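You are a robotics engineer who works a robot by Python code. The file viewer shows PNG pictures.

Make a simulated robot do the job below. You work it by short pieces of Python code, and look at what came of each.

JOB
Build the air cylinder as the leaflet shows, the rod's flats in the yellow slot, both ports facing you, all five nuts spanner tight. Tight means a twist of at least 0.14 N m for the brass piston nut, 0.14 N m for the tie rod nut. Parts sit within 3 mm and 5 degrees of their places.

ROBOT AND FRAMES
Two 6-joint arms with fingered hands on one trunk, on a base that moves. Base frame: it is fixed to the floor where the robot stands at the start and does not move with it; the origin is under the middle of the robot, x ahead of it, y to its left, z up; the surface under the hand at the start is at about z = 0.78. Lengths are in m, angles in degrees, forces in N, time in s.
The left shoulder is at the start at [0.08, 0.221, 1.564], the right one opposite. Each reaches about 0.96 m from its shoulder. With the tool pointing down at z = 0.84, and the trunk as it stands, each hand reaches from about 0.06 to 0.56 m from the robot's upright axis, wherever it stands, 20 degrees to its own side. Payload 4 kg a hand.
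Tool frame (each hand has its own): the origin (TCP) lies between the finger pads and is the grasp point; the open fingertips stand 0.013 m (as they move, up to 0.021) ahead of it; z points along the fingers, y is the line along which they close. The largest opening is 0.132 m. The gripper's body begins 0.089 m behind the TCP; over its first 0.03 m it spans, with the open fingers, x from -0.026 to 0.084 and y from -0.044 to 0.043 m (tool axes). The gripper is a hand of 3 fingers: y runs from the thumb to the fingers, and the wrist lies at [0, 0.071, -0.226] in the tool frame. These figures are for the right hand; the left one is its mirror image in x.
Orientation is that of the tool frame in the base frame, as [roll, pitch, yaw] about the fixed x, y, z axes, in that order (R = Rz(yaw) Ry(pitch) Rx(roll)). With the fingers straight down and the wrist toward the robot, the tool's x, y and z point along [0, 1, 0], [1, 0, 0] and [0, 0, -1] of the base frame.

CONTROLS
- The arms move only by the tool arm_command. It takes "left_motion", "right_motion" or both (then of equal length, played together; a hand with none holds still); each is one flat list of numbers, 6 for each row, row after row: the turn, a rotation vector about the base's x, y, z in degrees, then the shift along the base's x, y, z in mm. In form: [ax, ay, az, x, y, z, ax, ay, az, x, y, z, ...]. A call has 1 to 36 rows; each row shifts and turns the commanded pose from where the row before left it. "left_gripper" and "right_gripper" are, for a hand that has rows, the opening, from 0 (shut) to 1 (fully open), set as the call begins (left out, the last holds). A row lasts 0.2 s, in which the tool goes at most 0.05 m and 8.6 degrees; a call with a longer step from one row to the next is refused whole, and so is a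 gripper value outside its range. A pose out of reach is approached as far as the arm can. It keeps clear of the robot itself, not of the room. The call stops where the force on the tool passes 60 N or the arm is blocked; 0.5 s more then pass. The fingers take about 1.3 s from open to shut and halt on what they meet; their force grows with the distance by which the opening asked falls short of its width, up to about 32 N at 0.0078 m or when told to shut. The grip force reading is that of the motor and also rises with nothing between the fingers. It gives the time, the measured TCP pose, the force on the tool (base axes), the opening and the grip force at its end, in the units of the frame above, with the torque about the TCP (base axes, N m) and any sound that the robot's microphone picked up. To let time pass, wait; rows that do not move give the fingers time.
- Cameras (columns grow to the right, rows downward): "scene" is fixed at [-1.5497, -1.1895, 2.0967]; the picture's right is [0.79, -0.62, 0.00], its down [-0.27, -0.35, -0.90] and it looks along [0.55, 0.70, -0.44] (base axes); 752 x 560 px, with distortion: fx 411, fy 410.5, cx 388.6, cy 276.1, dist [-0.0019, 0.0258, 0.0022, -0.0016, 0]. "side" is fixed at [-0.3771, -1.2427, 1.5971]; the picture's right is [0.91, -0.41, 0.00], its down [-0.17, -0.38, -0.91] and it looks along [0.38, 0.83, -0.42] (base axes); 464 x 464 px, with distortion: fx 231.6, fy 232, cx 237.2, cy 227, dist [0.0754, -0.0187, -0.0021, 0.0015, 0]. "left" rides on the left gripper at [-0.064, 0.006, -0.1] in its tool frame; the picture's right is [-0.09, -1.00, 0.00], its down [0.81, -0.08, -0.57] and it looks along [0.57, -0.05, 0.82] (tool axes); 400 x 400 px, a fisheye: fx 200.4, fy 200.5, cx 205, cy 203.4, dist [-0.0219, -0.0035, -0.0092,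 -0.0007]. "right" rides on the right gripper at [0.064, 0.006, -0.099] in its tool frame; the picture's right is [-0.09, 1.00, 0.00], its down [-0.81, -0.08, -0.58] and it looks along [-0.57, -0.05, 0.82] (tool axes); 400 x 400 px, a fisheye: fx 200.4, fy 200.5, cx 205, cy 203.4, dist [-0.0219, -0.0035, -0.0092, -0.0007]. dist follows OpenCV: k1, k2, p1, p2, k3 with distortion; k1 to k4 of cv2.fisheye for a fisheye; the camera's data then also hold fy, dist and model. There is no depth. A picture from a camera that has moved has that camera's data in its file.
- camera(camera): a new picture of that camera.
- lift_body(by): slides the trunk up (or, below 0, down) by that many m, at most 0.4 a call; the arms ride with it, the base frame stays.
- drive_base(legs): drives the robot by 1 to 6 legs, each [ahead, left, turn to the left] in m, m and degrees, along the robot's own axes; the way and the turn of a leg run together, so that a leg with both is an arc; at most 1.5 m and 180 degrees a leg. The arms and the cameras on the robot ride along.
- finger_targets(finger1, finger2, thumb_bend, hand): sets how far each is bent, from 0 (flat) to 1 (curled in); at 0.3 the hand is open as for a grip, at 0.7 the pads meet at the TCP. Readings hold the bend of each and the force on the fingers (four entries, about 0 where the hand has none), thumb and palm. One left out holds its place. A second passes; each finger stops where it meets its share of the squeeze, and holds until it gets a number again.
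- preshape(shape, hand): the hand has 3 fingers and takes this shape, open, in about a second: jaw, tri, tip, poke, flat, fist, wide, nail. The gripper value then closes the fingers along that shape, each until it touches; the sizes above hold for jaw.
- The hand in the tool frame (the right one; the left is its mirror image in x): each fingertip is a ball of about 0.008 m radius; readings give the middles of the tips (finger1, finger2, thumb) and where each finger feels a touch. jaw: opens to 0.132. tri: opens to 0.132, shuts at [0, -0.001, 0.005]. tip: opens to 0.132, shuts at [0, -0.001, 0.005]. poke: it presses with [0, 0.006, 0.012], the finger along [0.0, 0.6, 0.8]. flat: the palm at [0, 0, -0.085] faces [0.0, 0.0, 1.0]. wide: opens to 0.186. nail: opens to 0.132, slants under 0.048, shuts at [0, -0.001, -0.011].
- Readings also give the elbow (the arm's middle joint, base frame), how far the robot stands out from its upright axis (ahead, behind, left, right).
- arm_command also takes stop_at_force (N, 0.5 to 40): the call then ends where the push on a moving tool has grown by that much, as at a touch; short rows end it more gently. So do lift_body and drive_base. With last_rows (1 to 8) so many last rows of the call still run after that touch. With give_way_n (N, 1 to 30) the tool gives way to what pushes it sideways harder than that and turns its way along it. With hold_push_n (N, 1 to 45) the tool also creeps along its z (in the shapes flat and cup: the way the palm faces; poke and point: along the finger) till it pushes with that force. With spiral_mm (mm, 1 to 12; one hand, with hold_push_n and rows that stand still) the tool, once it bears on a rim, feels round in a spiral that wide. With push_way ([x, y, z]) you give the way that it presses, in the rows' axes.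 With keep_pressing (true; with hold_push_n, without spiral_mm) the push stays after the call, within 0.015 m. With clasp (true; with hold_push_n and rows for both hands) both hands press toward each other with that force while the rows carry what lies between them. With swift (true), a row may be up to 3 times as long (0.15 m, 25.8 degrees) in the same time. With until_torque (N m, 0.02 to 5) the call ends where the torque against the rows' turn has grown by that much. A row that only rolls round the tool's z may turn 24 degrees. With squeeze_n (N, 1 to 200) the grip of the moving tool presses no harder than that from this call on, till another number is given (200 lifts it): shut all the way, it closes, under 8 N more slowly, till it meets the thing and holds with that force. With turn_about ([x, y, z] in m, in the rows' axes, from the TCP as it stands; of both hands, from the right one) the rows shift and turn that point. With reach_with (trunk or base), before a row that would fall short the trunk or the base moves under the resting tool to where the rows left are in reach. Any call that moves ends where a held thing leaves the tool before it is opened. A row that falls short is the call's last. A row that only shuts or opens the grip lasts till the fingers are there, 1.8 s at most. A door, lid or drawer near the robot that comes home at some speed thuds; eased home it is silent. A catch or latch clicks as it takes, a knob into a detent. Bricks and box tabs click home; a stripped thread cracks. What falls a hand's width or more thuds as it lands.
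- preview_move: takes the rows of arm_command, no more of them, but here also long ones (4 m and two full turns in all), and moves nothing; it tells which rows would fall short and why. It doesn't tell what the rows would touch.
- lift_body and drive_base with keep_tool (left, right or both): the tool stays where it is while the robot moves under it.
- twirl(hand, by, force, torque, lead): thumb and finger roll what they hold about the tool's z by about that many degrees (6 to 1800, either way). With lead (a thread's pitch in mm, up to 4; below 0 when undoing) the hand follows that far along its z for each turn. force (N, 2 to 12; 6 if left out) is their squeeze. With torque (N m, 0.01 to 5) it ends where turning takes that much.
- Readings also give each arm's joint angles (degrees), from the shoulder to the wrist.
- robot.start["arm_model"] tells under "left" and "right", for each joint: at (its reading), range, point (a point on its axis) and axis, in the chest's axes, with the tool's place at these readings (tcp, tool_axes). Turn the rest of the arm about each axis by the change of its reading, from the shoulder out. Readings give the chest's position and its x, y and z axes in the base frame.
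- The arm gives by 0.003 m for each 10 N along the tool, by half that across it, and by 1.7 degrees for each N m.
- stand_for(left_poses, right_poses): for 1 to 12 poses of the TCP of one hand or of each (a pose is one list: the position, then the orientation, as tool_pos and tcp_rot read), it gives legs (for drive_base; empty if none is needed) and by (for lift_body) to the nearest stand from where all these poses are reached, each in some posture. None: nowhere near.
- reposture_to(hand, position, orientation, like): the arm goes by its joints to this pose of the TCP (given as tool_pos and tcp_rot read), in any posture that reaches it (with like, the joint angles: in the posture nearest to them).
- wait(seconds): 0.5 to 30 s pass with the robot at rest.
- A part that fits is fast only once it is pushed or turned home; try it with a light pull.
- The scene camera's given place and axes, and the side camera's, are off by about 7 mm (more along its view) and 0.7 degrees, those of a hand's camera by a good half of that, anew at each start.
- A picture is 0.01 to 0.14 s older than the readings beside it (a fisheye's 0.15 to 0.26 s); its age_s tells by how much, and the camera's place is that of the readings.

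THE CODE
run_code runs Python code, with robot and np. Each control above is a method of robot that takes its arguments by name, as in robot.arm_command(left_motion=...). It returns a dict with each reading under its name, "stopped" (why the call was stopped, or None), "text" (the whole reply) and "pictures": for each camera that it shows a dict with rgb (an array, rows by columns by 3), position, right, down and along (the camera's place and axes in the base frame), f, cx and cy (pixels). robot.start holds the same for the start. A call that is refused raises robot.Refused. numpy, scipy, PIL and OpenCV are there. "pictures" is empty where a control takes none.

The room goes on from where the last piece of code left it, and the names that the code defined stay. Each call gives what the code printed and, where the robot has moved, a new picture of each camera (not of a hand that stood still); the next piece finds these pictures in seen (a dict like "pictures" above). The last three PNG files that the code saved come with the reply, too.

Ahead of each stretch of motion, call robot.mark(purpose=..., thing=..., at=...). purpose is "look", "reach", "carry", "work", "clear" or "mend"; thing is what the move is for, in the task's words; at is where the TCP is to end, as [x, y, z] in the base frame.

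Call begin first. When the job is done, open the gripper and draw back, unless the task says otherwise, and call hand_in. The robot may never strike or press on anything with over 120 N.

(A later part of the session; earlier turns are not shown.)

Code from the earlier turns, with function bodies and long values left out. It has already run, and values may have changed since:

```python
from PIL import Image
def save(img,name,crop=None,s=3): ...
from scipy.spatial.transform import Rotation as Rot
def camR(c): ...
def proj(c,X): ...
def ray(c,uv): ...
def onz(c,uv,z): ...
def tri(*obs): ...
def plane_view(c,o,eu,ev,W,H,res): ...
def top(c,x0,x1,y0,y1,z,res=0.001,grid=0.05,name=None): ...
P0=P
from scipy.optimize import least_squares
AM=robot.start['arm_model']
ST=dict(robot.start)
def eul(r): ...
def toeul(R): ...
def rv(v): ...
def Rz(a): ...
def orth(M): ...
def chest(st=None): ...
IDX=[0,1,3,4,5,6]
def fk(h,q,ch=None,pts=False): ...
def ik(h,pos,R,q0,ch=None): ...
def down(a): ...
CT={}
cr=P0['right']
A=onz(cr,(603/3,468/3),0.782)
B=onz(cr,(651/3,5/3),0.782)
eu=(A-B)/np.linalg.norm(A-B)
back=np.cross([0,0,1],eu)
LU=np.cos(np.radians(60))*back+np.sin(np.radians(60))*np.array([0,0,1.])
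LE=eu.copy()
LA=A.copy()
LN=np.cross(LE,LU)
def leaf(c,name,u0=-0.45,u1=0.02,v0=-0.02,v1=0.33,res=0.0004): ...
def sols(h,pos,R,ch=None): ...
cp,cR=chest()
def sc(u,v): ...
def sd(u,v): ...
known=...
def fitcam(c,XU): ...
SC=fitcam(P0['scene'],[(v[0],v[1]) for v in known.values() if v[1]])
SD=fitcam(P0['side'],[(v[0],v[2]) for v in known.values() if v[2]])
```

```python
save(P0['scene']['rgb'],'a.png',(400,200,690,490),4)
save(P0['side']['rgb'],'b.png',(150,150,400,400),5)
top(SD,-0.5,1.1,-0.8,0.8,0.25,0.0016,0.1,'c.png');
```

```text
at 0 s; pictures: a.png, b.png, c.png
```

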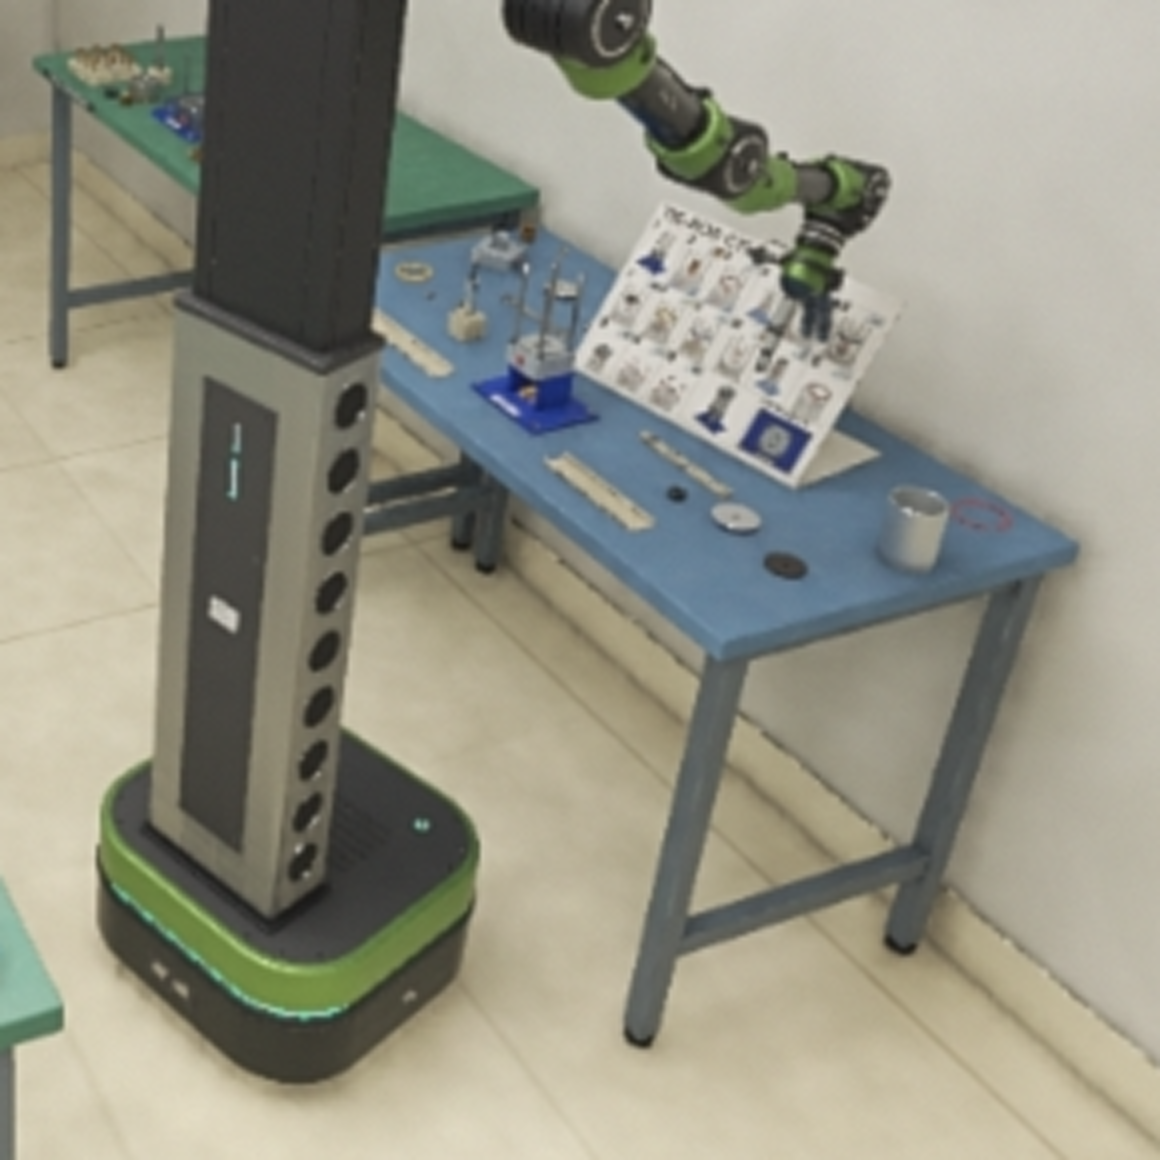

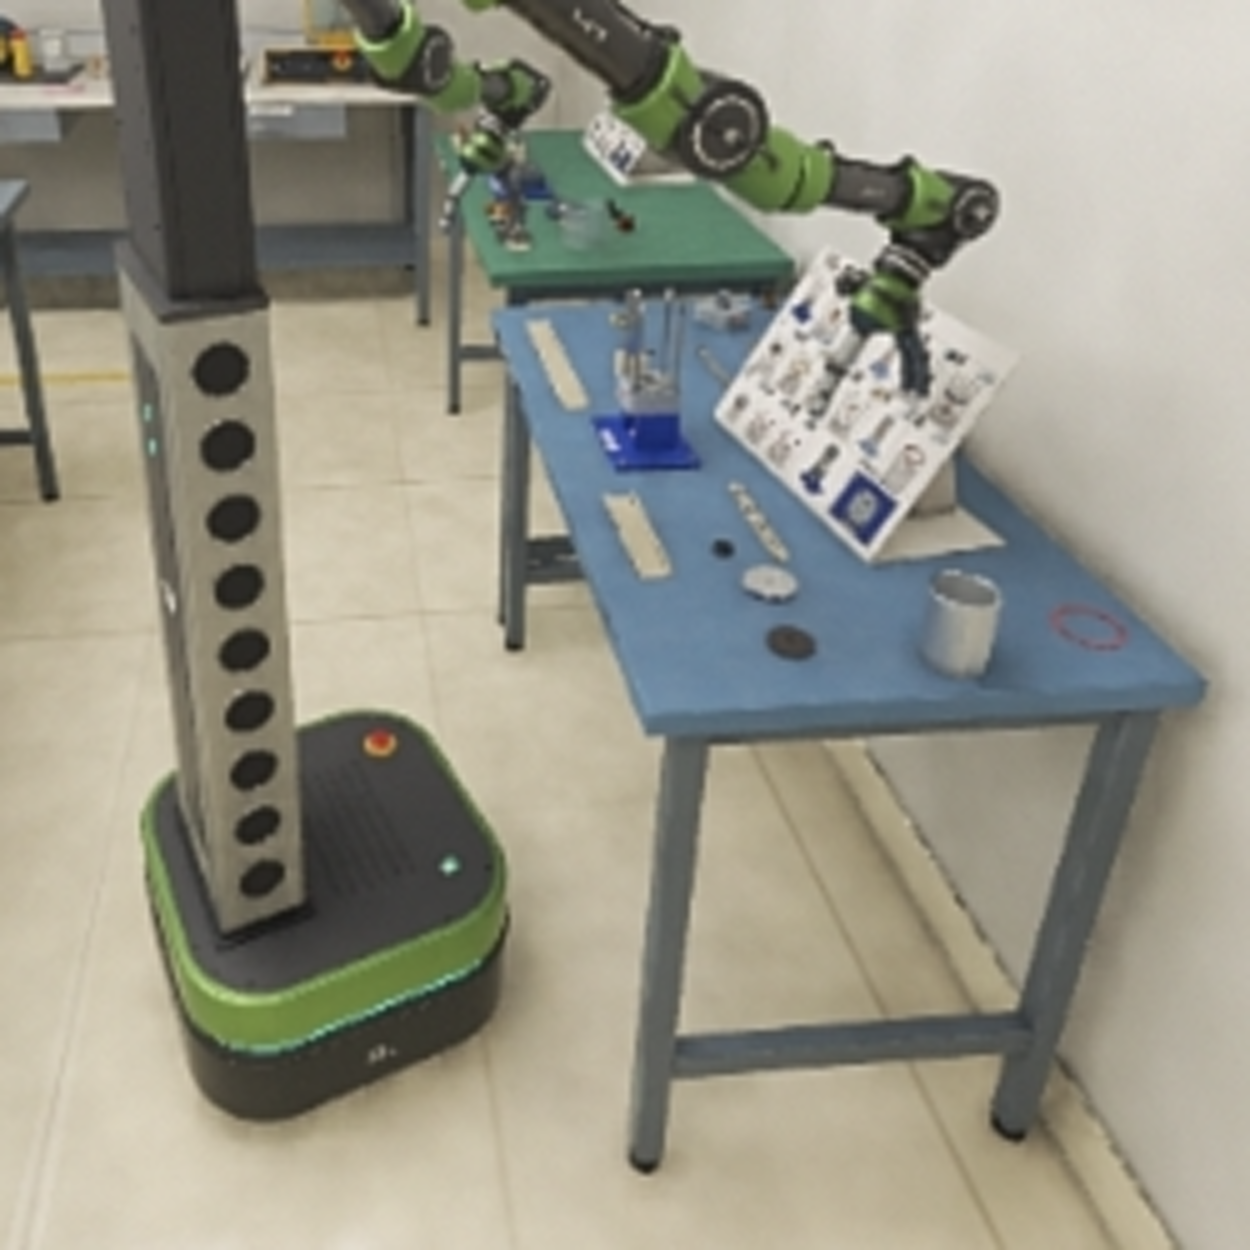

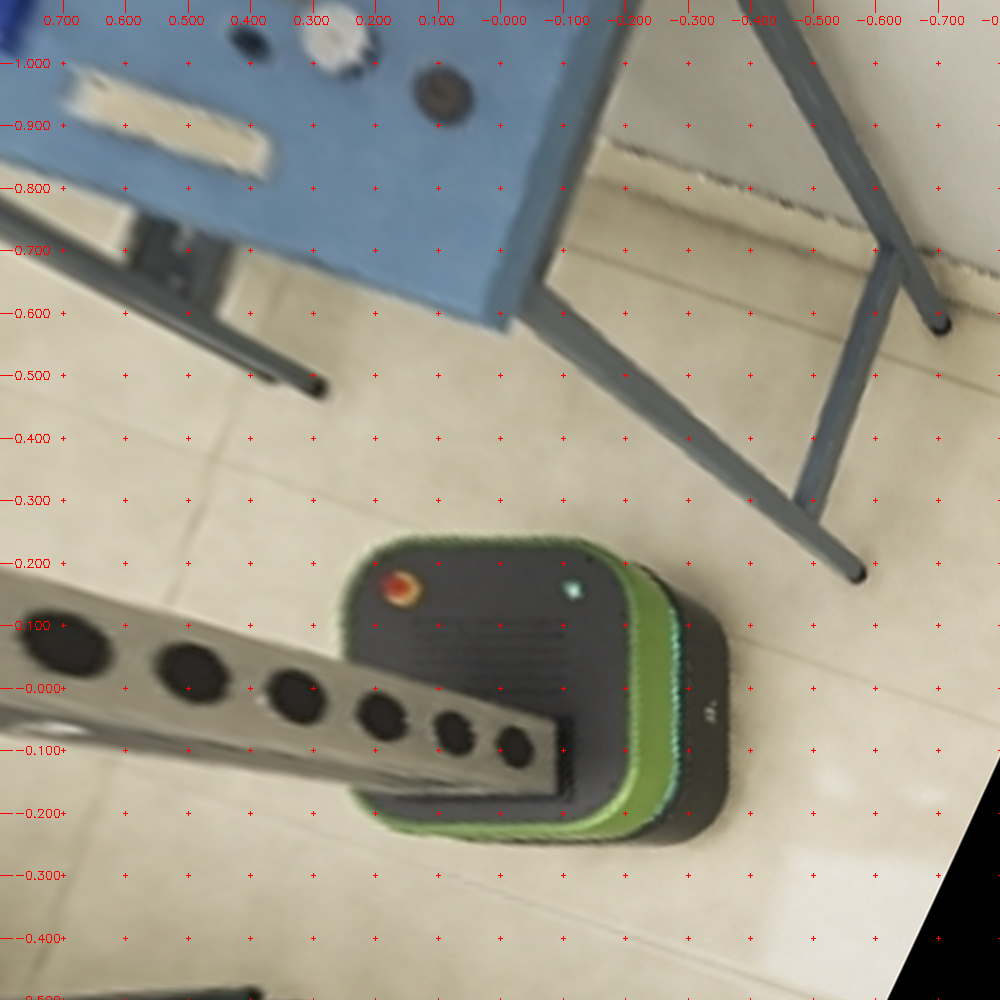

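```python
LOG=[]
def upd(r):
    for k,v in r.items():
        if k not in('pictures','text'): ST[k]=v
    return r
def pose(h): return np.array(ST[h+'_tool_pos'],float),eul(ST[h+'_tcp_rot'])
def mkpath(p0,R0,wps,step=0.04,ang=7.5,n=None,ease=True):
    "wps: list of (pos,R); returns list of poses, corners kept as they are"
    P=[np.array(p0,float)]+[np.array(w[0],float) for w in wps]; Rs=[R0]
    for w in wps: Rs.append(Rs[-1] if w[1] is None else w[1])
    out=[]
    for i in range(len(wps)):
        st=wps[i][2] if len(wps[i])>2 else step
        d=np.linalg.norm(P[i+1]-P[i]); w=Rot.from_matrix(Rs[i+1]@Rs[i].T).as_rotvec()
        k=max(1,int(np.ceil(max(d/st,np.degrees(np.linalg.norm(w))/ang)-1e-6)))
        if n and len(wps)==1: k=max(k,n)
        for j in range(1,k+1):
            s=j/k; out.append((P[i]+s*(P[i+1]-P[i]),Rot.from_rotvec(w*s).as_matrix()@Rs[i]))
    return out
def torows(p0,R0,path):
    rows=[]; p,R=p0,R0
    for q,S in path:
        rows+=list(np.degrees(Rot.from_matrix(S@R.T).as_rotvec()))+list((q-p)*1000); p,R=q,S
    return [round(float(x),4) for x in rows]
def chk(h,path,q=None,ch=None,verbose=True):
    q=np.array(ST[h+'_joint angles'] if q is None else q,float); worst=0; mj=0
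    for p,R in path:
        q2,e=ik(h,p,R,q,ch); worst=max(worst,e); mj=max(mj,np.abs(q2-q).max()); q=q2
    if verbose: print(h,'rows',len(path),'worst',round(worst,1),'maxjump',round(mj),'end',np.round(q).astype(int))
    return q,worst
def show(r,hs=('left','right')):
    s='t=%.1f stopped=%s'%(r.get('clock',-1),r.get('stopped'))
    for h in hs:
        s+='\n %s pos=%s rot=%s F=%s M=%s open=%s grip=%s q=%s'%(h,ST[h+'_tool_pos'],ST[h+'_tcp_rot'],ST[h+'_force'],ST[h+'_moment'],ST[h+'_opening'],ST[h+'_finger_force'],ST[h+'_joint angles'])
    print(s)
def cam_to_tool(h,pc,target,ydir):
    "tool pose that puts the hand camera at pc looking at target, tool y near ydir"
    t,Rc=CT[h]; a=np.array(target)-np.array(pc); a/=np.linalg.norm(a)
    r=np.array(ydir,float)*(1 if h=='right' else -1); r-=a*(r@a); r/=np.linalg.norm(r)
    W=np.stack([r,np.cross(a,r),a],1); R=W@Rc.T
    return np.array(pc)-R@t,R
pR,RR_=cam_to_tool('right',[0.60,-0.08,1.035],[0.744,-0.095,0.925],LU)
print(pR,RR_, 'clear of leaflet',[(pR+RR_@np.array(t)-LA)@LN for t in ST['right_fingertips']])
pL,RL_=np.array([0.72,0.31,1.05]),rv([0,-25,0])@down(0)
a=mkpath(*pose('right'),[(pR,RR_)],n=9); b=mkpath(*pose('left'),[(pL,RL_)],n=len(a))
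chk('right',a); chk('left',b)
print([round(min((p+R@np.array(t)-LA)@LN for t in ST['right_fingertips']),3) for p,R in a])
print(robot.preview_move(left_motion=torows(*pose('left'),b),right_motion=torows(*pose('right'),a))['text'])
```

```text
[ 0.695  -0.0863  0.9619] [[-0.4046  0.5616  0.7218]
 [ 0.8646 -0.0224  0.502 ]
 [ 0.2981  0.8271 -0.4765]] clear of leaflet [np.float64(0.06309894510250369), np.float64(0.04779051029152), np.float64(0.06593967433391296)]
right rows 9 worst 1.4 maxjump 10 end [ -2  20   0  60  25 -69 -26]
left rows 9 worst 5.7 maxjump 3 end [   8   40    0   53   -2 -108   -9]
[np.float64(0.033), np.float64(0.033), np.float64(0.034), np.float64(0.036), np.float64(0.037), np.float64(0.04), np.float64(0.042), np.float64(0.045), np.float64(0.048)]
left hand would fall short: row 1, 2, 3 (row 1: joint 5 at its end (1 is at the shoulder); short by 0.01 m and 1.0 degrees; another posture of the arm reaches the last pose; with reach_with the robot looks for a place from which the rows are in reach)
right hand would fall short: row 1 (row 1: joint 5 at its end (1 is at the shoulder); short by 0.017 m and 5.0 degrees; another posture of the arm reaches the last pose; with reach_with the robot looks for a place from which the rows are in reach)
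left fingertips at the last pose, as now bent (base frame): [[0.787, 0.297, 1.078], [0.787, 0.321, 1.078], [0.652, 0.309, 1.016]]
right fingertips at the last pose, as now bent (base frame): [[0.734, -0.076, 1.025], [0.743, -0.097, 1.018], [0.654, -0.083, 0.899]]
at 0 s; pictures: scene, side
```

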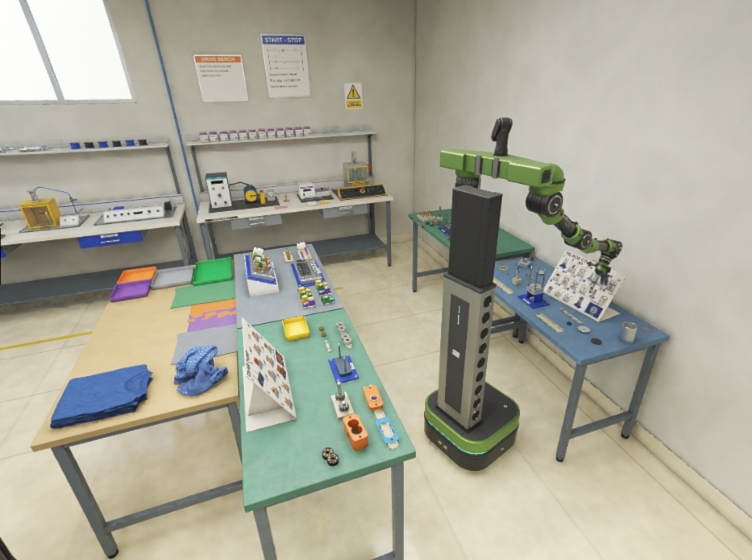

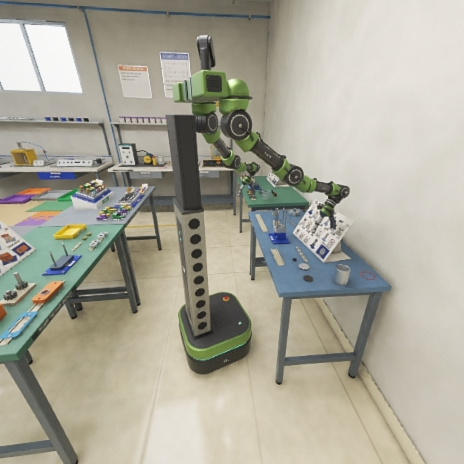

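```python
def jpath(h,p1,R1,n=None,q1=None,step=0.042,ang=7.8,lift=0.0):
    p0,R0=pose(h); q0=np.array(ST[h+'_joint angles'],float)
    if q1 is None:
        q1,e=chk(h,mkpath(p0,R0,[(p1,R1)]),verbose=False); q1,e=ik(h,p1,R1,q1)
        assert e<2,e
    pa,Ra=fk(h,q0); pb,Rb=fk(h,q1)
    d0=p0-pa; w0=Rot.from_matrix(R0@Ra.T).as_rotvec(); d1=p1-pb; w1=Rot.from_matrix(R1@Rb.T).as_rotvec()
    k=n or 2
    while True:
        out=[]
        for j in range(1,k+1):
            s=j/k; p,R=fk(h,q0+s*(q1-q0))
            out.append((p+(1-s)*d0+s*d1+np.array([0,0,lift*np.sin(np.pi*s)]),Rot.from_rotvec((1-s)*w0+s*w1).as_matrix()@R))
        r=np.array(torows(p0,R0,out)).reshape(-1,6)
        if np.linalg.norm(r[:,:3],axis=1).max()<=ang and np.linalg.norm(r[:,3:],axis=1).max()<=step*1000: return out
        k+=1
pR2=pR+0.005*LN
a=jpath('right',pR2,RR_,n=10); b=jpath('left',pL,rv([0,-30,0])@down(0),n=len(a))
print(len(a),len(b)); print([round(min((p+R@np.array(t)-LA)@LN for t in ST['right_fingertips']),3) for p,R in a])
print(np.array([p for p,R in b]))
print(robot.preview_move(left_motion=torows(*pose('left'),b),right_motion=torows(*pose('right'),a))['text'])
```

```text
10 10
[np.float64(0.022), np.float64(0.013), np.float64(0.008), np.float64(0.006), np.float64(0.006), np.float64(0.01), np.float64(0.017), np.float64(0.026), np.float64(0.038), np.float64(0.053)]
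[[0.5535 0.5197 0.9881]
 [0.5768 0.5018 0.9922]
 [0.5992 0.4825 0.9971]
 [0.6206 0.4617 1.0027]
 [0.6407 0.4394 1.009 ]
 [0.6596 0.4159 1.016 ]
 [0.6771 0.391  1.0236]
 [0.693  0.3651 1.0318]
 [0.7074 0.338  1.0406]
 [0.72   0.31   1.05  ]]
every row is in reach
left fingertips at the last pose, as now bent (base frame): [[0.784, 0.297, 1.084], [0.784, 0.321, 1.084], [0.655, 0.309, 1.01]]
right fingertips at the last pose, as now bent (base frame): [[0.73, -0.076, 1.028], [0.739, -0.096, 1.021], [0.65, -0.083, 0.901]]
at 0 s; pictures: scene, side
```

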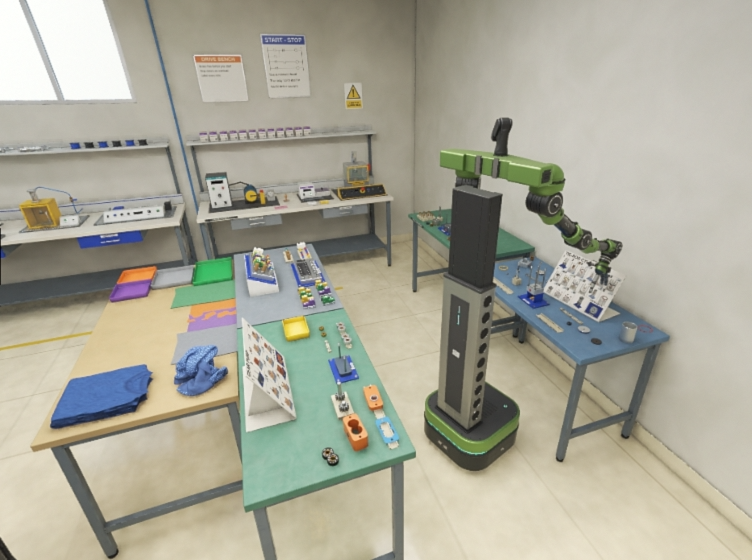

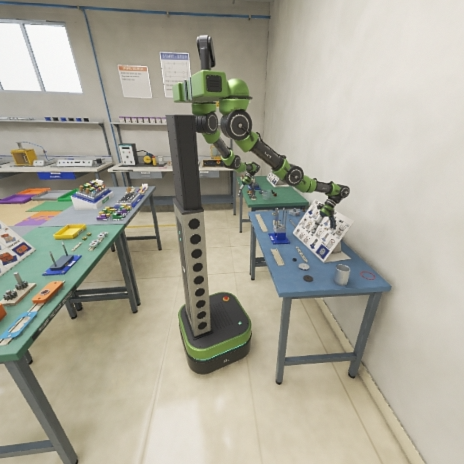

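```python
a2=[(p+LN*0.04*np.sin(np.pi*((i+1)/len(a))**1.0),R) for i,(p,R) in enumerate(a)]
print([round(float(min((p+R@np.array(t)-LA)@LN for t in ST['right_fingertips'])),3) for p,R in a2])
L=torows(*pose('left'),b); Rr=torows(*pose('right'),a2)
t=robot.preview_move(left_motion=L,right_motion=Rr)['text']; print(t)
if t.startswith('every'):
    robot.mark(purpose='look',thing='leaflet and the parts on the left',at=[float(x) for x in pR2])
    r=upd(robot.arm_command(left_motion=L,right_motion=Rr)); show(r); print(r['text']); print(r['pictures'].keys())
```

```text
[0.034, 0.037, 0.04, 0.044, 0.046, 0.048, 0.049, 0.05, 0.051, 0.053]
every row is in reach
left fingertips at the last pose, as now bent (base frame): [[0.784, 0.297, 1.084], [0.784, 0.321, 1.084], [0.655, 0.309, 1.01]]
right fingertips at the last pose, as now bent (base frame): [[0.73, -0.076, 1.028], [0.74, -0.096, 1.021], [0.65, -0.083, 0.901]]
t=3.2 stopped=None
 left pos=[0.7168, 0.3078, 1.0511] rot=[149.8, 0.2, 90.2] F=[-0.1, 0.4, 0.0] M=[0.01, 0.02, 0.02] open=0.1317 grip=0.0 q=[8.5, 34.5, 0.0, 63.0, -1.3, -106.9, -8.4]
 right pos=[0.6899, -0.0878, 0.9635] rot=[120.1, -17.2, 115.0] F=[0.4, 0.7, 0.2] M=[-0.01, -0.02, -0.03] open=0.132 grip=0.0 q=[-2.3, 17.8, 0.0, 64.0, 24.3, -70.4, -25.7]
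clock: 3.2
left_tool_pos: [0.7168, 0.3078, 1.0511]
left_tcp_rot: [149.8, 0.2, 90.2]
left_force: [-0.1, 0.4, 0.0]
left_moment: [0.01, 0.02, 0.02]
left_opening: 0.1317
left_finger_force: 0.0
left_shape: jaw
left_bend: [0.3, 0.3, 0.3]
left_finger forces: [0.0, 0.0, 0.1, 0.0, 0.0, 0.0]
left_fingertips: [[-0.0119, 0.0728, 0.0043], [0.0117, 0.0733, 0.0044], [-0.0001, -0.0754, 0.0041]]
left_joint angles: [8.5, 34.5, 0.0, 63.0, -1.3, -106.9, -8.4]
left_elbow: [0.3222, 0.2593, 1.2778]
right_tool_pos: [0.6899, -0.0878, 0.9635]
right_tcp_rot: [120.1, -17.2, 115.0]
right_force: [0.4, 0.7, 0.2]
right_moment: [-0.01, -0.02, -0.03]
right_opening: 0.132
right_finger_force: 0.0
right_shape: jaw
right_bend: [0.3, 0.3, 0.3]
right_finger forces: [0.0, 0.1, 0.1, 0.0, 0.1, 0.1]
right_fingertips: [[0.0128, 0.0737, 0.0053], [-0.0117, 0.074, 0.0051], [-0.0004, -0.0753, 0.004]]
right_joint angles: [-2.3, 17.8, 0.0, 64.0, 24.3, -70.4, -25.7]
right_elbow: [0.2293, -0.2142, 1.2182]
left joints allow a turn about the tool's z of: [160.0, -180.0]
right joints allow a turn about the tool's z of: [190.0, -110.0]
trunk travel left (down, up): [-0.817, 0.023]
robot x, y, heading: [-0.0009, 0.002, 0.0]
stands out: [0.796, 0.29, 0.352, 0.295]
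chest position: [0.005, 0.0006, 1.565]
chest axes: [[1.0, 0.0, -0.0032], [0.0, 1.0, -0.0003], [0.0032, 0.0003, 1.0]]
dict_keys([])
at 3 s; pictures: scene, right, left, side
```

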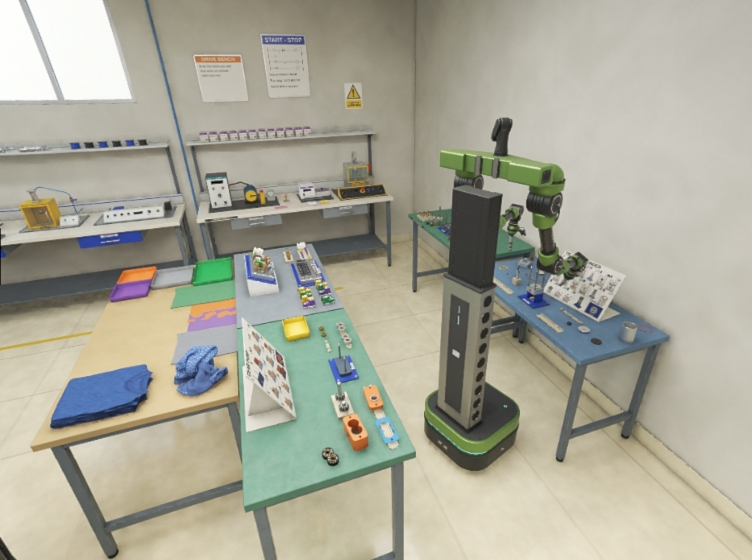

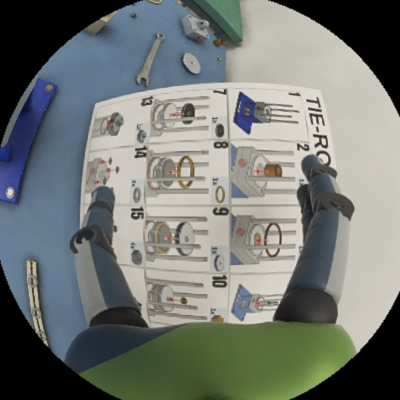

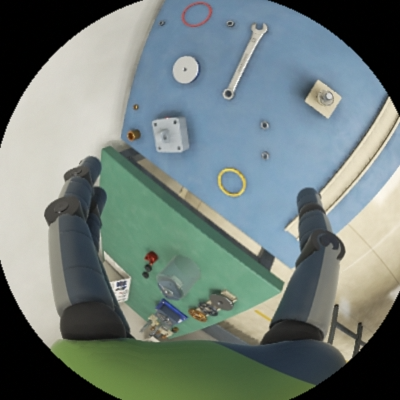

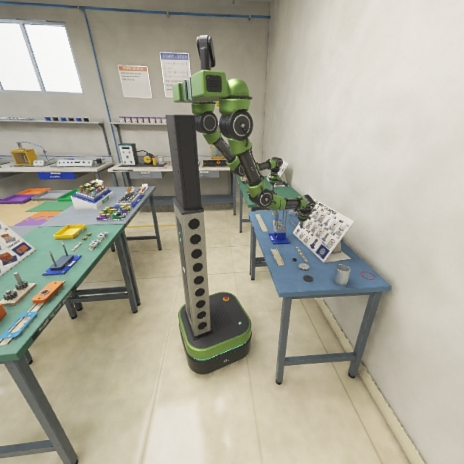

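```python
def snap(h,n=3):
    ims=[]
    for i in range(n):
        r=robot.camera(camera=h); c=dict(r['pictures'][h]); ims.append(c['rgb'].astype(np.float32))
        upd(r)
    c['rgb']=np.clip(np.mean(ims,0)+.5,0,255).astype(np.uint8)
    if h in('left','right'): c['tool']=pose(h); c['tips']=np.array(ST[h+'_fingertips']); c['hand']=h
    c['t']=ST['clock']
    LOG.append(c); return c
for h in ['left','right']:
    c=dict(P0[h]); c['tool']=(np.array(robot.start[h+'_tool_pos']),eul(robot.start[h+'_tcp_rot'])); c['tips']=np.array(robot.start[h+'_fingertips']); c['hand']=h; c['t']=0; LOG.append(c)
R1=snap('right',4); L1=snap('left',4)
print(ST['clock'],robot.camera(camera='left')['text'])
leaf(R1,'a.png',-0.43,-0.13,-0.01,0.31,0.00025)
top(L1,0.45,1.15,0.0,0.65,0.785,0.00055,0.05,'b.png')
save(L1['rgb'],'c.png',(100,0,400,220),4)
```

```text
3.2 taken
at 3 s; pictures: a.png, b.png, c.png
```

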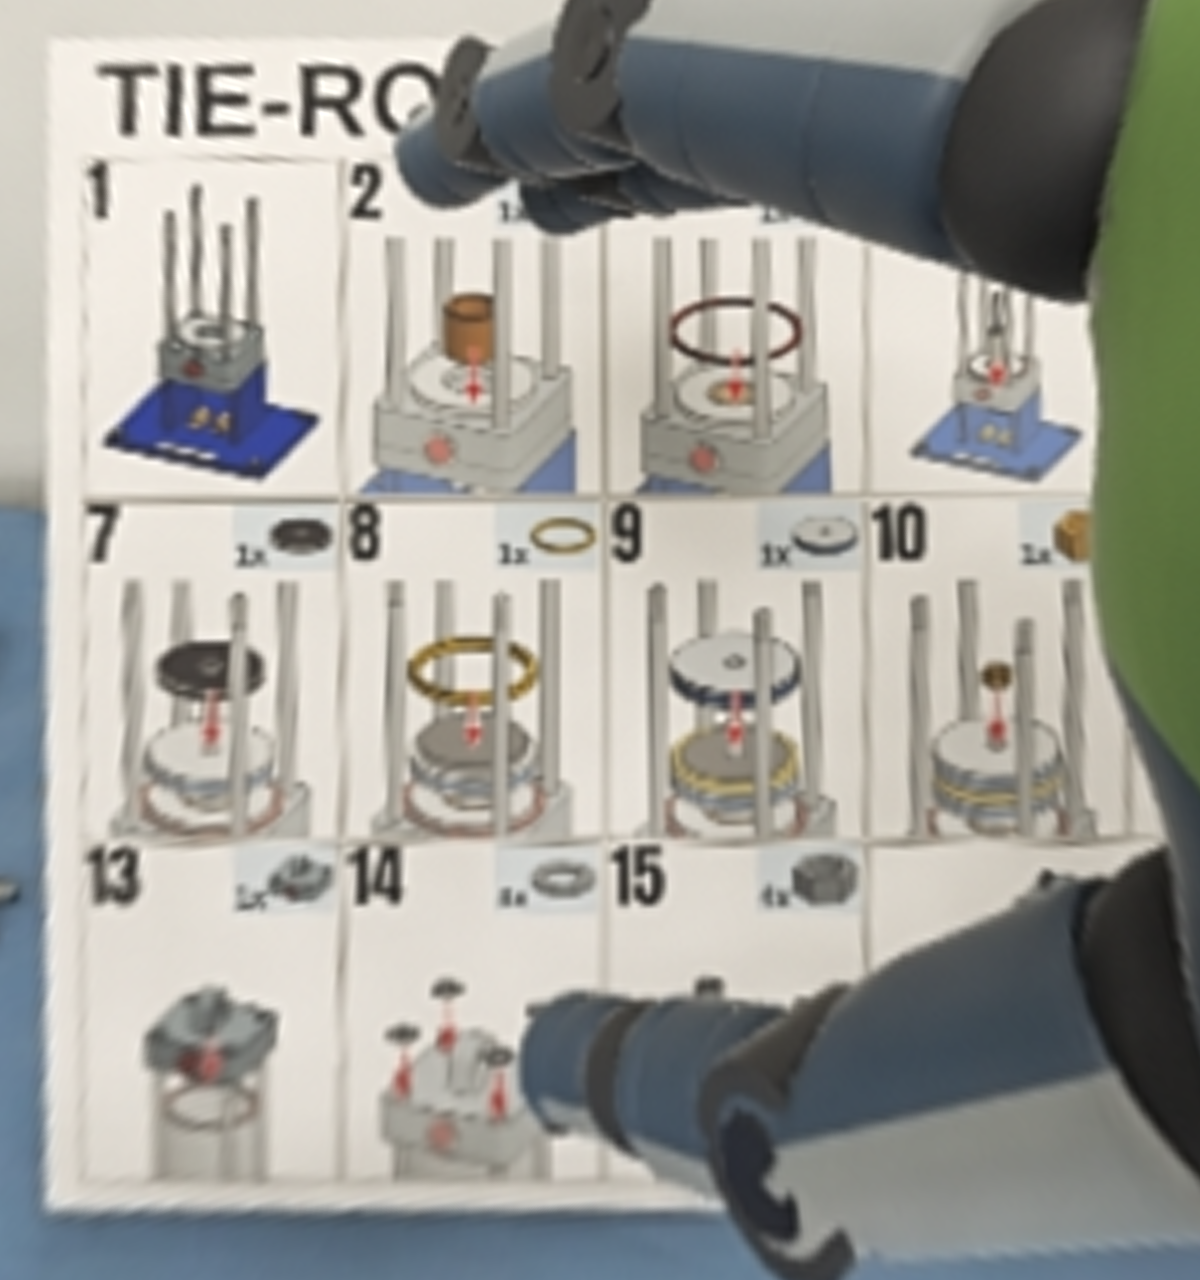

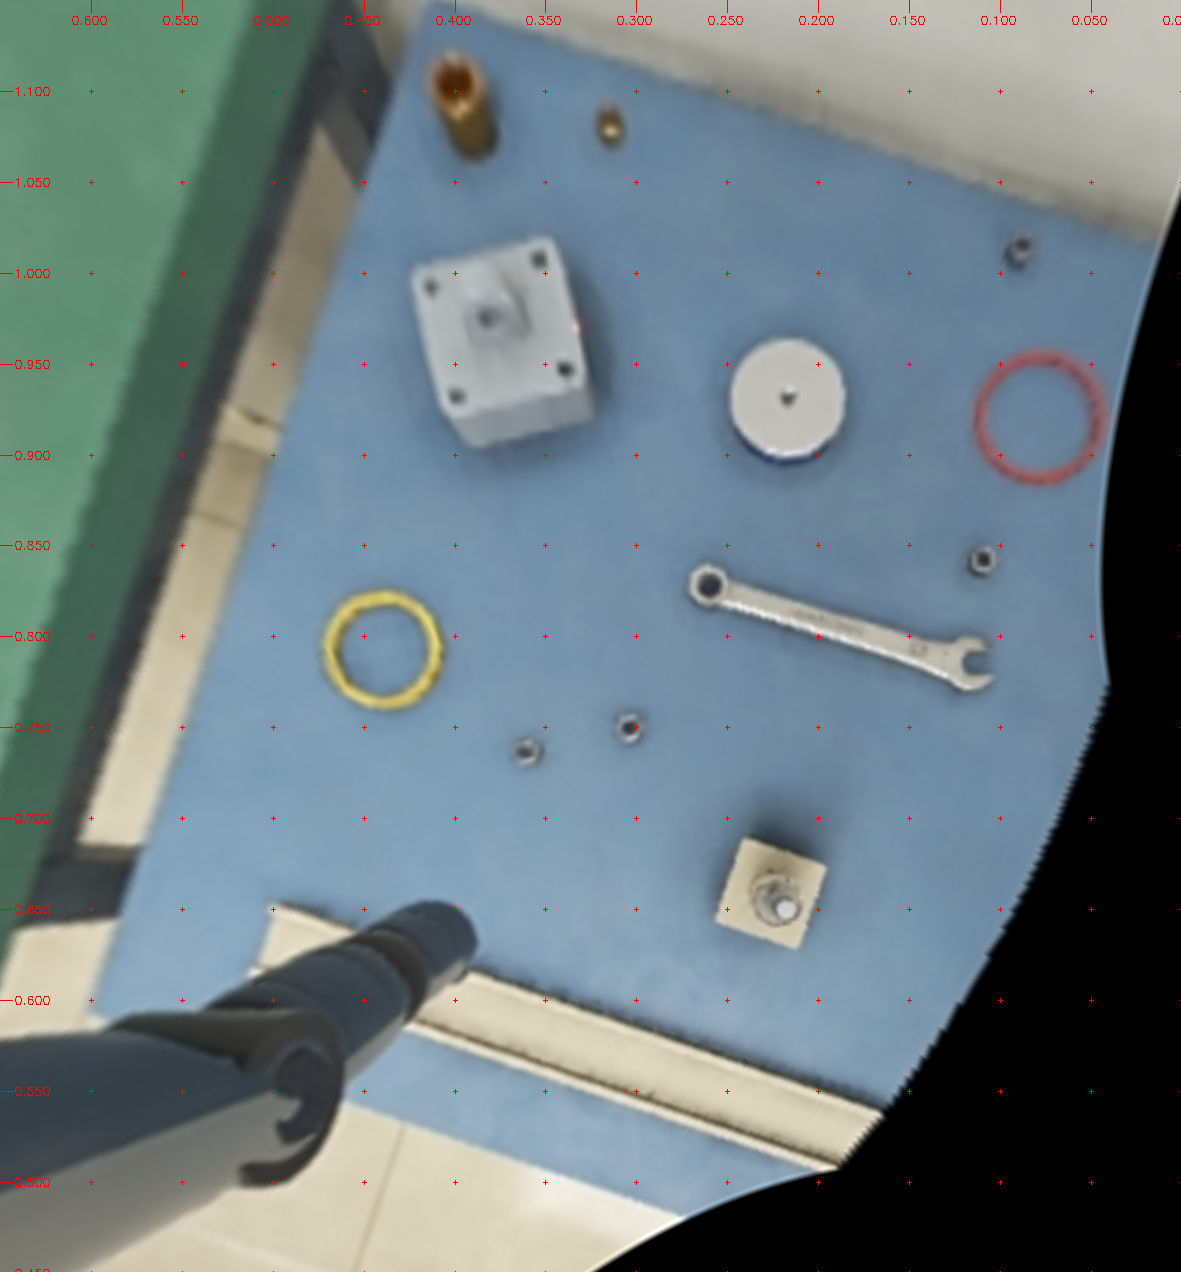

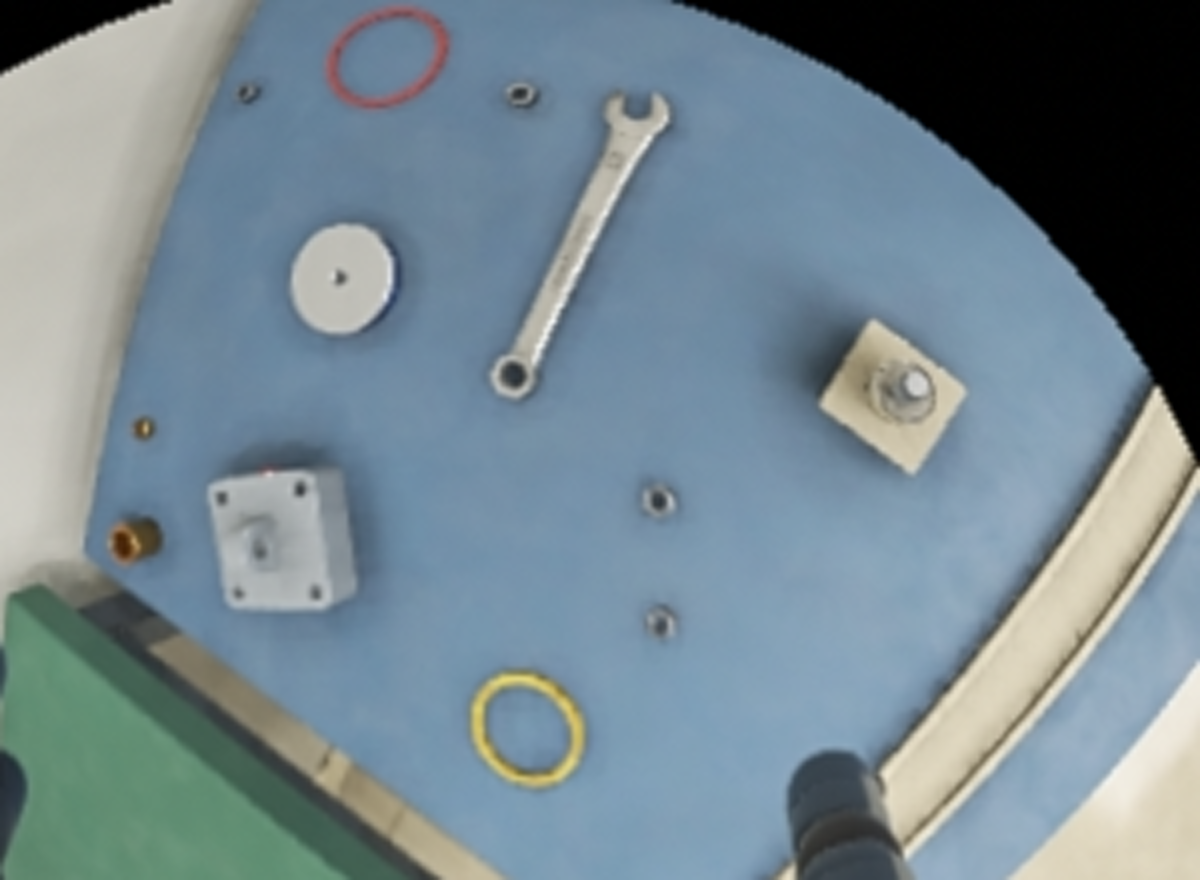

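```python
for c in LOG:
    p,R=c['tool']; print(c['hand'],R.T@(c['position']-p),np.degrees(Rot.from_matrix(R.T@camR(c)@CT[c['hand']][1].T).as_rotvec()))
for h in ['left','right']:
    p,R=fk(h,ST[h+'_joint angles']); print(p-pose(h)[0],np.degrees(Rot.from_matrix(R@pose(h)[1].T).as_rotvec()))
BY=-18.0; U=np.array([np.cos(np.radians(BY)),np.sin(np.radians(BY)),0]); V=np.array([-U[1],U[0],0]); Z=np.array([0,0,1.])
# closed-form-ish fast check through wrist centre
def chest_at(u,v,hd,z): 
    R=Rz(hd); return (u*U+v*V+R@np.array([0.006,0,0])+z*Z,R)
def margin(h,p,R,ch):
    m=AM[h]; best=-99; bq=None
    cp,cR=ch
    sgn=1 if h=='left' else -1
    w=p+R@np.array([0,0.071,-0.226]); d=cR.T@(w-cp)-np.array([0.0745,sgn*0.221,0])
    yaw=np.arctan2(d[1],d[0]); rho=np.hypot(d[0],d[1]); D=np.hypot(rho,d[2]); a,b=0.377,0.344
    if D>a+b-0.003: return -50*(D-0.7)/0.05,None
    el=np.pi-np.arccos((a*a+b*b-D*D)/(2*a*b)); sl=np.arctan2(d[2],rho)
    fs=sl+np.arccos((b*b+D*D-a*a)/(2*b*D))
    f=cR@np.array([np.cos(yaw)*np.cos(fs),np.sin(yaw)*np.cos(fs),np.sin(fs)])
    ax=R@np.array([0,-0.6385,0.7696]); q5=np.degrees(np.arccos(f@ax))
    rel=(np.degrees(np.arctan2((cR.T@R[:,1])[1],(cR.T@R[:,1])[0])-yaw)+180)%360-180
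    return min(115-q5,147-np.degrees(el),np.degrees(el)-8,(170-abs(rel))),(round(np.degrees(el)),round(q5),round(rel))
S0=np.array([0.545,0.022,0])
parts={'bush':('left',[1.07,0.388,0.80]),'bnut':('left',[1.075,0.313,0.79]),'cap':('left',[0.94,0.365,0.81]),'halfL':('left',[0.925,0.217,0.79]),'oL':('left',[0.92,0.078,0.79]),'nutfar':('left',[1.01,0.089,0.79]),'nut3':('left',[0.842,0.11,0.79]),'yel':('left',[0.793,0.44,0.79]),'rod':('left',[0.66,0.226,0.92]),'rodup':('left',[0.66,0.226,1.13]),
'oR':('right',[0.745,-0.546,0.79]),'barrel':('right',[0.565,-0.528,0.86]),'mag':('right',[0.426,-0.444,0.79]),'bump':('right',[0.469,-0.262,0.79]),'wash':('right',[0.55,-0.22,0.79])}
for (u,v,hd,z) in [(0.22,0.19,-18,1.40),(0.25,0.19,-18,1.42),(0.20,0.25,-18,1.40),(0.20,0.22,-18,1.55)]:
    ch=chest_at(u,v,hd,z); print('---',u,v,hd,z)
    for n,(h,p) in parts.items():
        ok=[a for a in range(-180,180,15) if margin(h,np.array(p),down(a+BY),ch)[0]>5]; print(n,ok)
    for h in ['left','right']:
        for zz in [0.9,1.0,1.13]:
            print(h,zz,[(a,round(margin(h,S0+zz*Z,down(a-15),ch)[0])) for a in (-90,0,90,180)])
```

```text
left [-0.0653  0.004  -0.0987] [0. 0. 0.]
right [ 0.0657  0.0069 -0.1002] [0. 0. 0.]
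right [ 0.0663  0.0079 -0.1005] [0.0694 0.0185 0.0175]
left [-0.0657  0.0058 -0.0993] [ 0.2055  0.1307 -0.0351]
[-0.0022 -0.0003  0.0036] [ 0.1393 -0.3325  0.1922]
[-0.0033  0.0005  0.0039] [ 0.0108 -0.2286  0.0492]
--- 0.22 0.19 -18 1.4
bush [-180, -135, -120]
bnut [-180, -135]
cap [-180, -135, -120, -105, -90, -75, -60, -45, -30, -15, 60, 75, 90, 105, 120, 135, 150, 165]
halfL [-150, -135, -120, -105, -90, -75, -60, -45, -30, -15, 0, 15, 30, 45, 60, 75, 90, 105, 120, 135, 150, 165]
oL [-165, -150, -135, -120, -105, -90, -75, -60, 45, 60, 75, 90, 105, 120, 135, 150]
nutfar [-165, -150, -135, -120, 120, 135, 150, 165]
nut3 [-165, -150, -135, -120, -105, -90, -75, -60, 45, 60, 75, 90, 105, 120, 135, 150]
yel [-180, -165, -120, -105, -90, -75, -60, -45, -30, 105, 120, 135, 150, 165]
rod [-165, -150, -135, -120, -105, 105, 120, 135, 150, 165]
rodup []
oR [-180, -165, -150, 105, 120, 135]
barrel [-180, -165, -150, -135, -120, -105, 45, 60, 75, 90, 105, 120, 165]
mag [-180, -165, -150, -135, -120, 30, 45, 60, 75, 90, 105, 120, 150, 165]
bump [-180, -165, -150, -135, -120, -105, -90, 60, 75, 90, 105, 120, 135, 150]
wash [-165, -150, -135, -120, -105, -90, -75, 75, 90, 105, 120, 135, 150, 165]
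left 0.9 [(-90, -22), (0, -19), (90, 30), (180, 29)]
left 1.0 [(-90, -36), (0, -32), (90, 18), (180, 13)]
left 1.13 [(-90, -44), (0, -40), (90, -8), (180, -10)]
right 0.9 [(-90, 30), (0, -21), (90, -20), (180, 30)]
right 1.0 [(-90, 15), (0, -35), (90, -33), (180, 16)]
right 1.13 [(-90, -9), (0, -43), (90, -42), (180, -8)]
--- 0.25 0.19 -18 1.42
bush [-180, -135, -120, -105, 165]
bnut [-180, -135, -120, 150, 165]
cap [-180, -135, -120, -105, -90, -75, -60, -45, -30, -15, 75, 90, 105, 120, 135, 150, 165]
halfL [-150, -135, -120, -105, -90, -75, -60, -45, -30, -15, 45, 60, 75, 90, 105, 120, 135, 150, 165]
oL [-165, -150, -135, -120, -105, -90, -75, -60, -45, -30, 15, 30, 45, 60, 75, 90, 105, 120, 135, 150]
nutfar [-165, -150, -135, -120, -105, 105, 120, 135, 150, 165]
nut3 [-165, -150, -135, -120, -105, -90, -75, -60, 45, 60, 75, 90, 105, 120, 135, 150]
yel [-180, -165, -120, -105, -90, -75, -60, -45, -30, -15, 105, 120, 135, 150, 165]
rod [-165, -150, -135, -120, -105, 105, 120, 135, 150, 165]
rodup []
oR [-180, -165, -150, -135, 90, 105, 120, 135]
barrel [-180, -165, -150, -135, -120, 30, 45, 60, 75, 90, 105, 120, 165]
mag [-180, -165, -150, -135, -120, 15, 30, 45, 60, 75, 90, 105, 150, 165]
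bump [-180, -165, -150, -135, -120, -105, -90, 45, 60, 75, 90, 105, 120, 135]
wash [-165, -150, -135, -120, -105, -90, -75, 75, 90, 105, 120, 135, 150, 165]
left 0.9 [(-90, -22), (0, -14), (90, 29), (180, 30)]
left 1.0 [(-90, -36), (0, -28), (90, 16), (180, 14)]
left 1.13 [(-90, -47), (0, -39), (90, -4), (180, -9)]
right 0.9 [(-90, 30), (0, -17), (90, -19), (180, 31)]
right 1.0 [(-90, 17), (0, -31), (90, -33), (180, 18)]
right 1.13 [(-90, -6), (0, -41), (90, -44), (180, -7)]
--- 0.2 0.25 -18 1.4
bush [-180, -135, -120, 165]
bnut [-180, -150, 165]
cap [-180, -135, -120, -105, -90, -75, -60, -45, -30, 60, 75, 90, 105, 120, 135, 150, 165]
halfL [-150, -135, -120, -105, -90, -75, -60, -45, -30, -15, 0, 15, 30, 45, 60, 75, 90, 105, 120, 135, 150, 165]
oL [-165, -150, -135, -120, -105, -90, 75, 90, 105, 120, 135, 150]
nutfar [-165, -150, 135, 150]
nut3 [-165, -150, -135, -120, -105, -90, -75, -60, 30, 45, 60, 75, 90, 105, 120, 135, 150]
yel [-180, -165, -135, -120, -105, -90, -75, -60, -45, 105, 120, 135, 150, 165]
rod [-165, -150, -135, -120, 90, 105, 120, 135, 150]
rodup []
oR []
barrel [-180, -165, -150, -135, -120, -105, 15, 30, 45, 60, 75, 90, 105, 120, 165]
mag [-180, -165, -150, -135, -120, 15, 30, 45, 60, 75, 90, 105, 150, 165]
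bump [-180, -165, -150, -135, -120, -105, 45, 60, 75, 90, 105, 120, 135, 165]
wash [-180, -165, -150, -135, -120, -105, -90, 60, 75, 90, 105, 120, 135, 150]
left 0.9 [(-90, -22), (0, -15), (90, 34), (180, 27)]
left 1.0 [(-90, -36), (0, -27), (90, 20), (180, 12)]
left 1.13 [(-90, -46), (0, -37), (90, -2), (180, -7)]
right 0.9 [(-90, 24), (0, -26), (90, -15), (180, 26)]
right 1.0 [(-90, 8), (0, -41), (90, -28), (180, 13)]
right 1.13 [(-90, -14), (0, -48), (90, -37), (180, -8)]
--- 0.2 0.22 -18 1.55
bush []
bnut []
cap [-180, -135, -120, 150, 165]
halfL [-150, 165]
oL []
nutfar []
nut3 [-165, -150, -135, -120, 105, 120, 135, 150]
yel [-180, -165, -120, -105, -90, -75, -60, -45, -30, -15, 0, 15, 30, 45, 60, 75, 90, 105, 120, 135, 150, 165]
rod [-165, -150, -135, -120, -105, -90, -75, 60, 75, 90, 105, 120, 135, 150]
rodup [-165, -150, -135, -120, 120, 135, 150]
oR []
barrel [-180, -165, -150, -135, 45, 60, 75, 90, 105, 120, 165]
mag [-180, -165, -150, -135, -120, -105, -90, -75, -60, -45, -30, -15, 0, 15, 30, 45, 60, 75, 90, 105, 150, 165]
bump [-180, -165, -150, -135, -120, -105, -90, -75, -60, -45, -30, -15, 0, 15, 30, 45, 60, 75, 90, 105, 120, 135]
wash [-165, -150, -135, -120, -105, -90, -75, -60, -45, -30, -15, 0, 15, 30, 45, 60, 75, 90, 105, 120, 135, 150]
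left 0.9 [(-90, 1), (0, 4), (90, 39), (180, 50)]
left 1.0 [(-90, -15), (0, -10), (90, 39), (180, 36)]
left 1.13 [(-90, -33), (0, -27), (90, 22), (180, 17)]
right 0.9 [(-90, 47), (0, -1), (90, 5), (180, 36)]
right 1.0 [(-90, 34), (0, -17), (90, -10), (180, 36)]
right 1.13 [(-90, 14), (0, -36), (90, -27), (180, 18)]
at 3 s; pictures: none, as the robot has not moved
```

```python
Rob=Rz(25)@RR_
pob=np.array([0.385,-0.115,1.05])-Rob@CT['right'][0]
print(pob,[pob+Rob@np.array(t) for t in ST['right_fingertips']])
pL2=np.array([0.58,0.40,1.07]); RL2=down(-135)
print(sols('left',pL2,RL2))
qL=[q for q in sols('left',pL2,RL2) if q[5]<0][0]
b=jpath('left',pL2,RL2,q1=qL)
a=mkpath(*pose('right'),[(pob,Rob)],n=len(b)); a=[(p+np.array([0,-0.025*np.sin(np.pi*(i+1)/len(a)),0]),R) for i,(p,R) in enumerate(a)]
chk('right',a); print(np.array([p for p,R in b]))
L=torows(*pose('left'),b); Rr=torows(*pose('right'),a)
t=robot.preview_move(left_motion=L,right_motion=Rr)['text']; print(t)
```

```text
[ 0.4738 -0.0806  0.9769] [array([ 0.505 , -0.0527,  1.0392]), array([ 0.523 , -0.0678,  1.0322]), array([ 0.4368, -0.0941,  0.9126])]
[array([  16.0434,   15.1306,    0.    ,   95.0249,  -18.7991,  -74.7161, -151.8988]), array([ 16.0464,  15.1307,   0.    ,  95.0114, 161.1993,  74.7095,  28.1091])]
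right rows 19 worst 0.0 maxjump 2 end [  3  -7   0  96  26 -90 -50]
[[0.719  0.3046 1.0531]
 [0.7196 0.3015 1.0553]
 [0.7185 0.2987 1.0574]
 [0.7158 0.2964 1.0593]
 [0.7117 0.2948 1.0609]
 [0.7061 0.2939 1.0621]
 [0.6993 0.294  1.0629]
 [0.6915 0.2953 1.0633]
 [0.6827 0.2977 1.0632]
 [0.6731 0.3016 1.0629]
 [0.663  0.3068 1.0623]
 [0.6525 0.3136 1.0616]
 [0.6417 0.3218 1.061 ]
 [0.6309 0.3316 1.0606]
 [0.6201 0.3428 1.0607]
 [0.6095 0.3554 1.0615]
 [0.5993 0.3692 1.0632]
 [0.5894 0.3842 1.0659]
 [0.58   0.4    1.07  ]]
every row is in reach
left fingertips at the last pose, as now bent (base frame): [[0.52, 0.357, 1.065], [0.537, 0.34, 1.065], [0.634, 0.454, 1.066]]
right fingertips at the last pose, as now bent (base frame): [[0.505, -0.053, 1.041], [0.522, -0.067, 1.034], [0.436, -0.093, 0.915]]
at 3 s; pictures: scene, side
```

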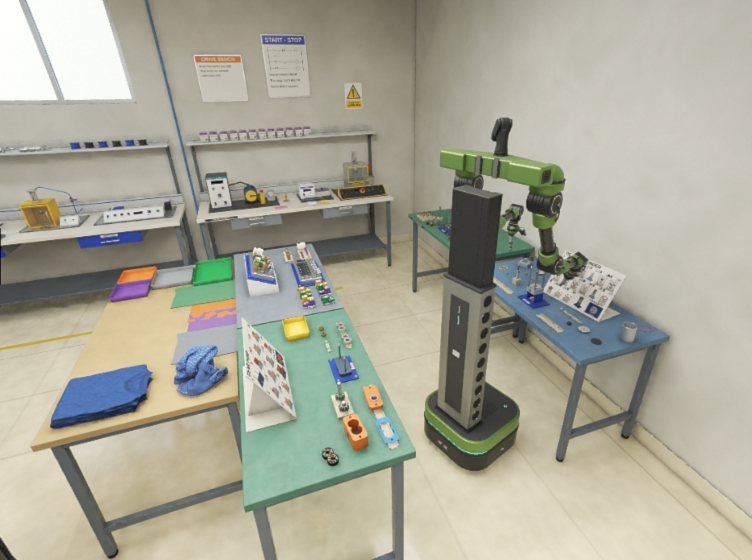

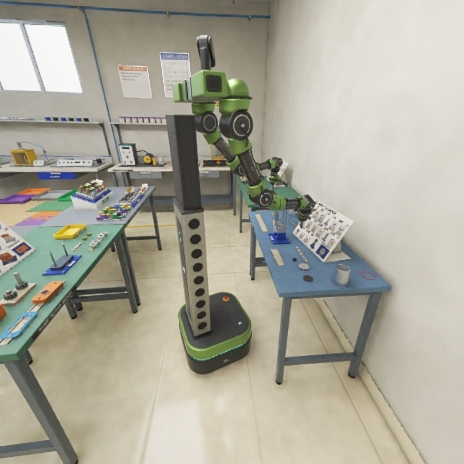

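```python
robot.mark(purpose='look',thing='stand with the head and tie rods',at=[float(x) for x in pob])
r=upd(robot.arm_command(left_motion=L,right_motion=Rr)); show(r)
R2=snap('right',4); L2=snap('left',4)
save(R2['rgb'],'a.png',(40,20,360,260),4); save(L2['rgb'],'b.png',None,3)
```

```text
t=7.5 stopped=None
 left pos=[0.5804, 0.4016, 1.0711] rot=[179.8, -0.1, -45.2] F=[0.3, 0.2, -0.7] M=[-0.01, -0.01, 0.0] open=0.1317 grip=0.0 q=[16.2, 15.1, 0.0, 95.6, -18.5, -75.2, -152.4]
 right pos=[0.4726, -0.079, 0.9794] rot=[119.9, -17.3, 139.8] F=[-0.6, -0.4, 0.3] M=[0.0, 0.03, 0.01] open=0.132 grip=0.1 q=[2.7, -7.9, 0.0, 97.3, 26.3, -90.1, -49.6]
at 8 s; pictures: scene, right, left, side, a.png, b.png
```

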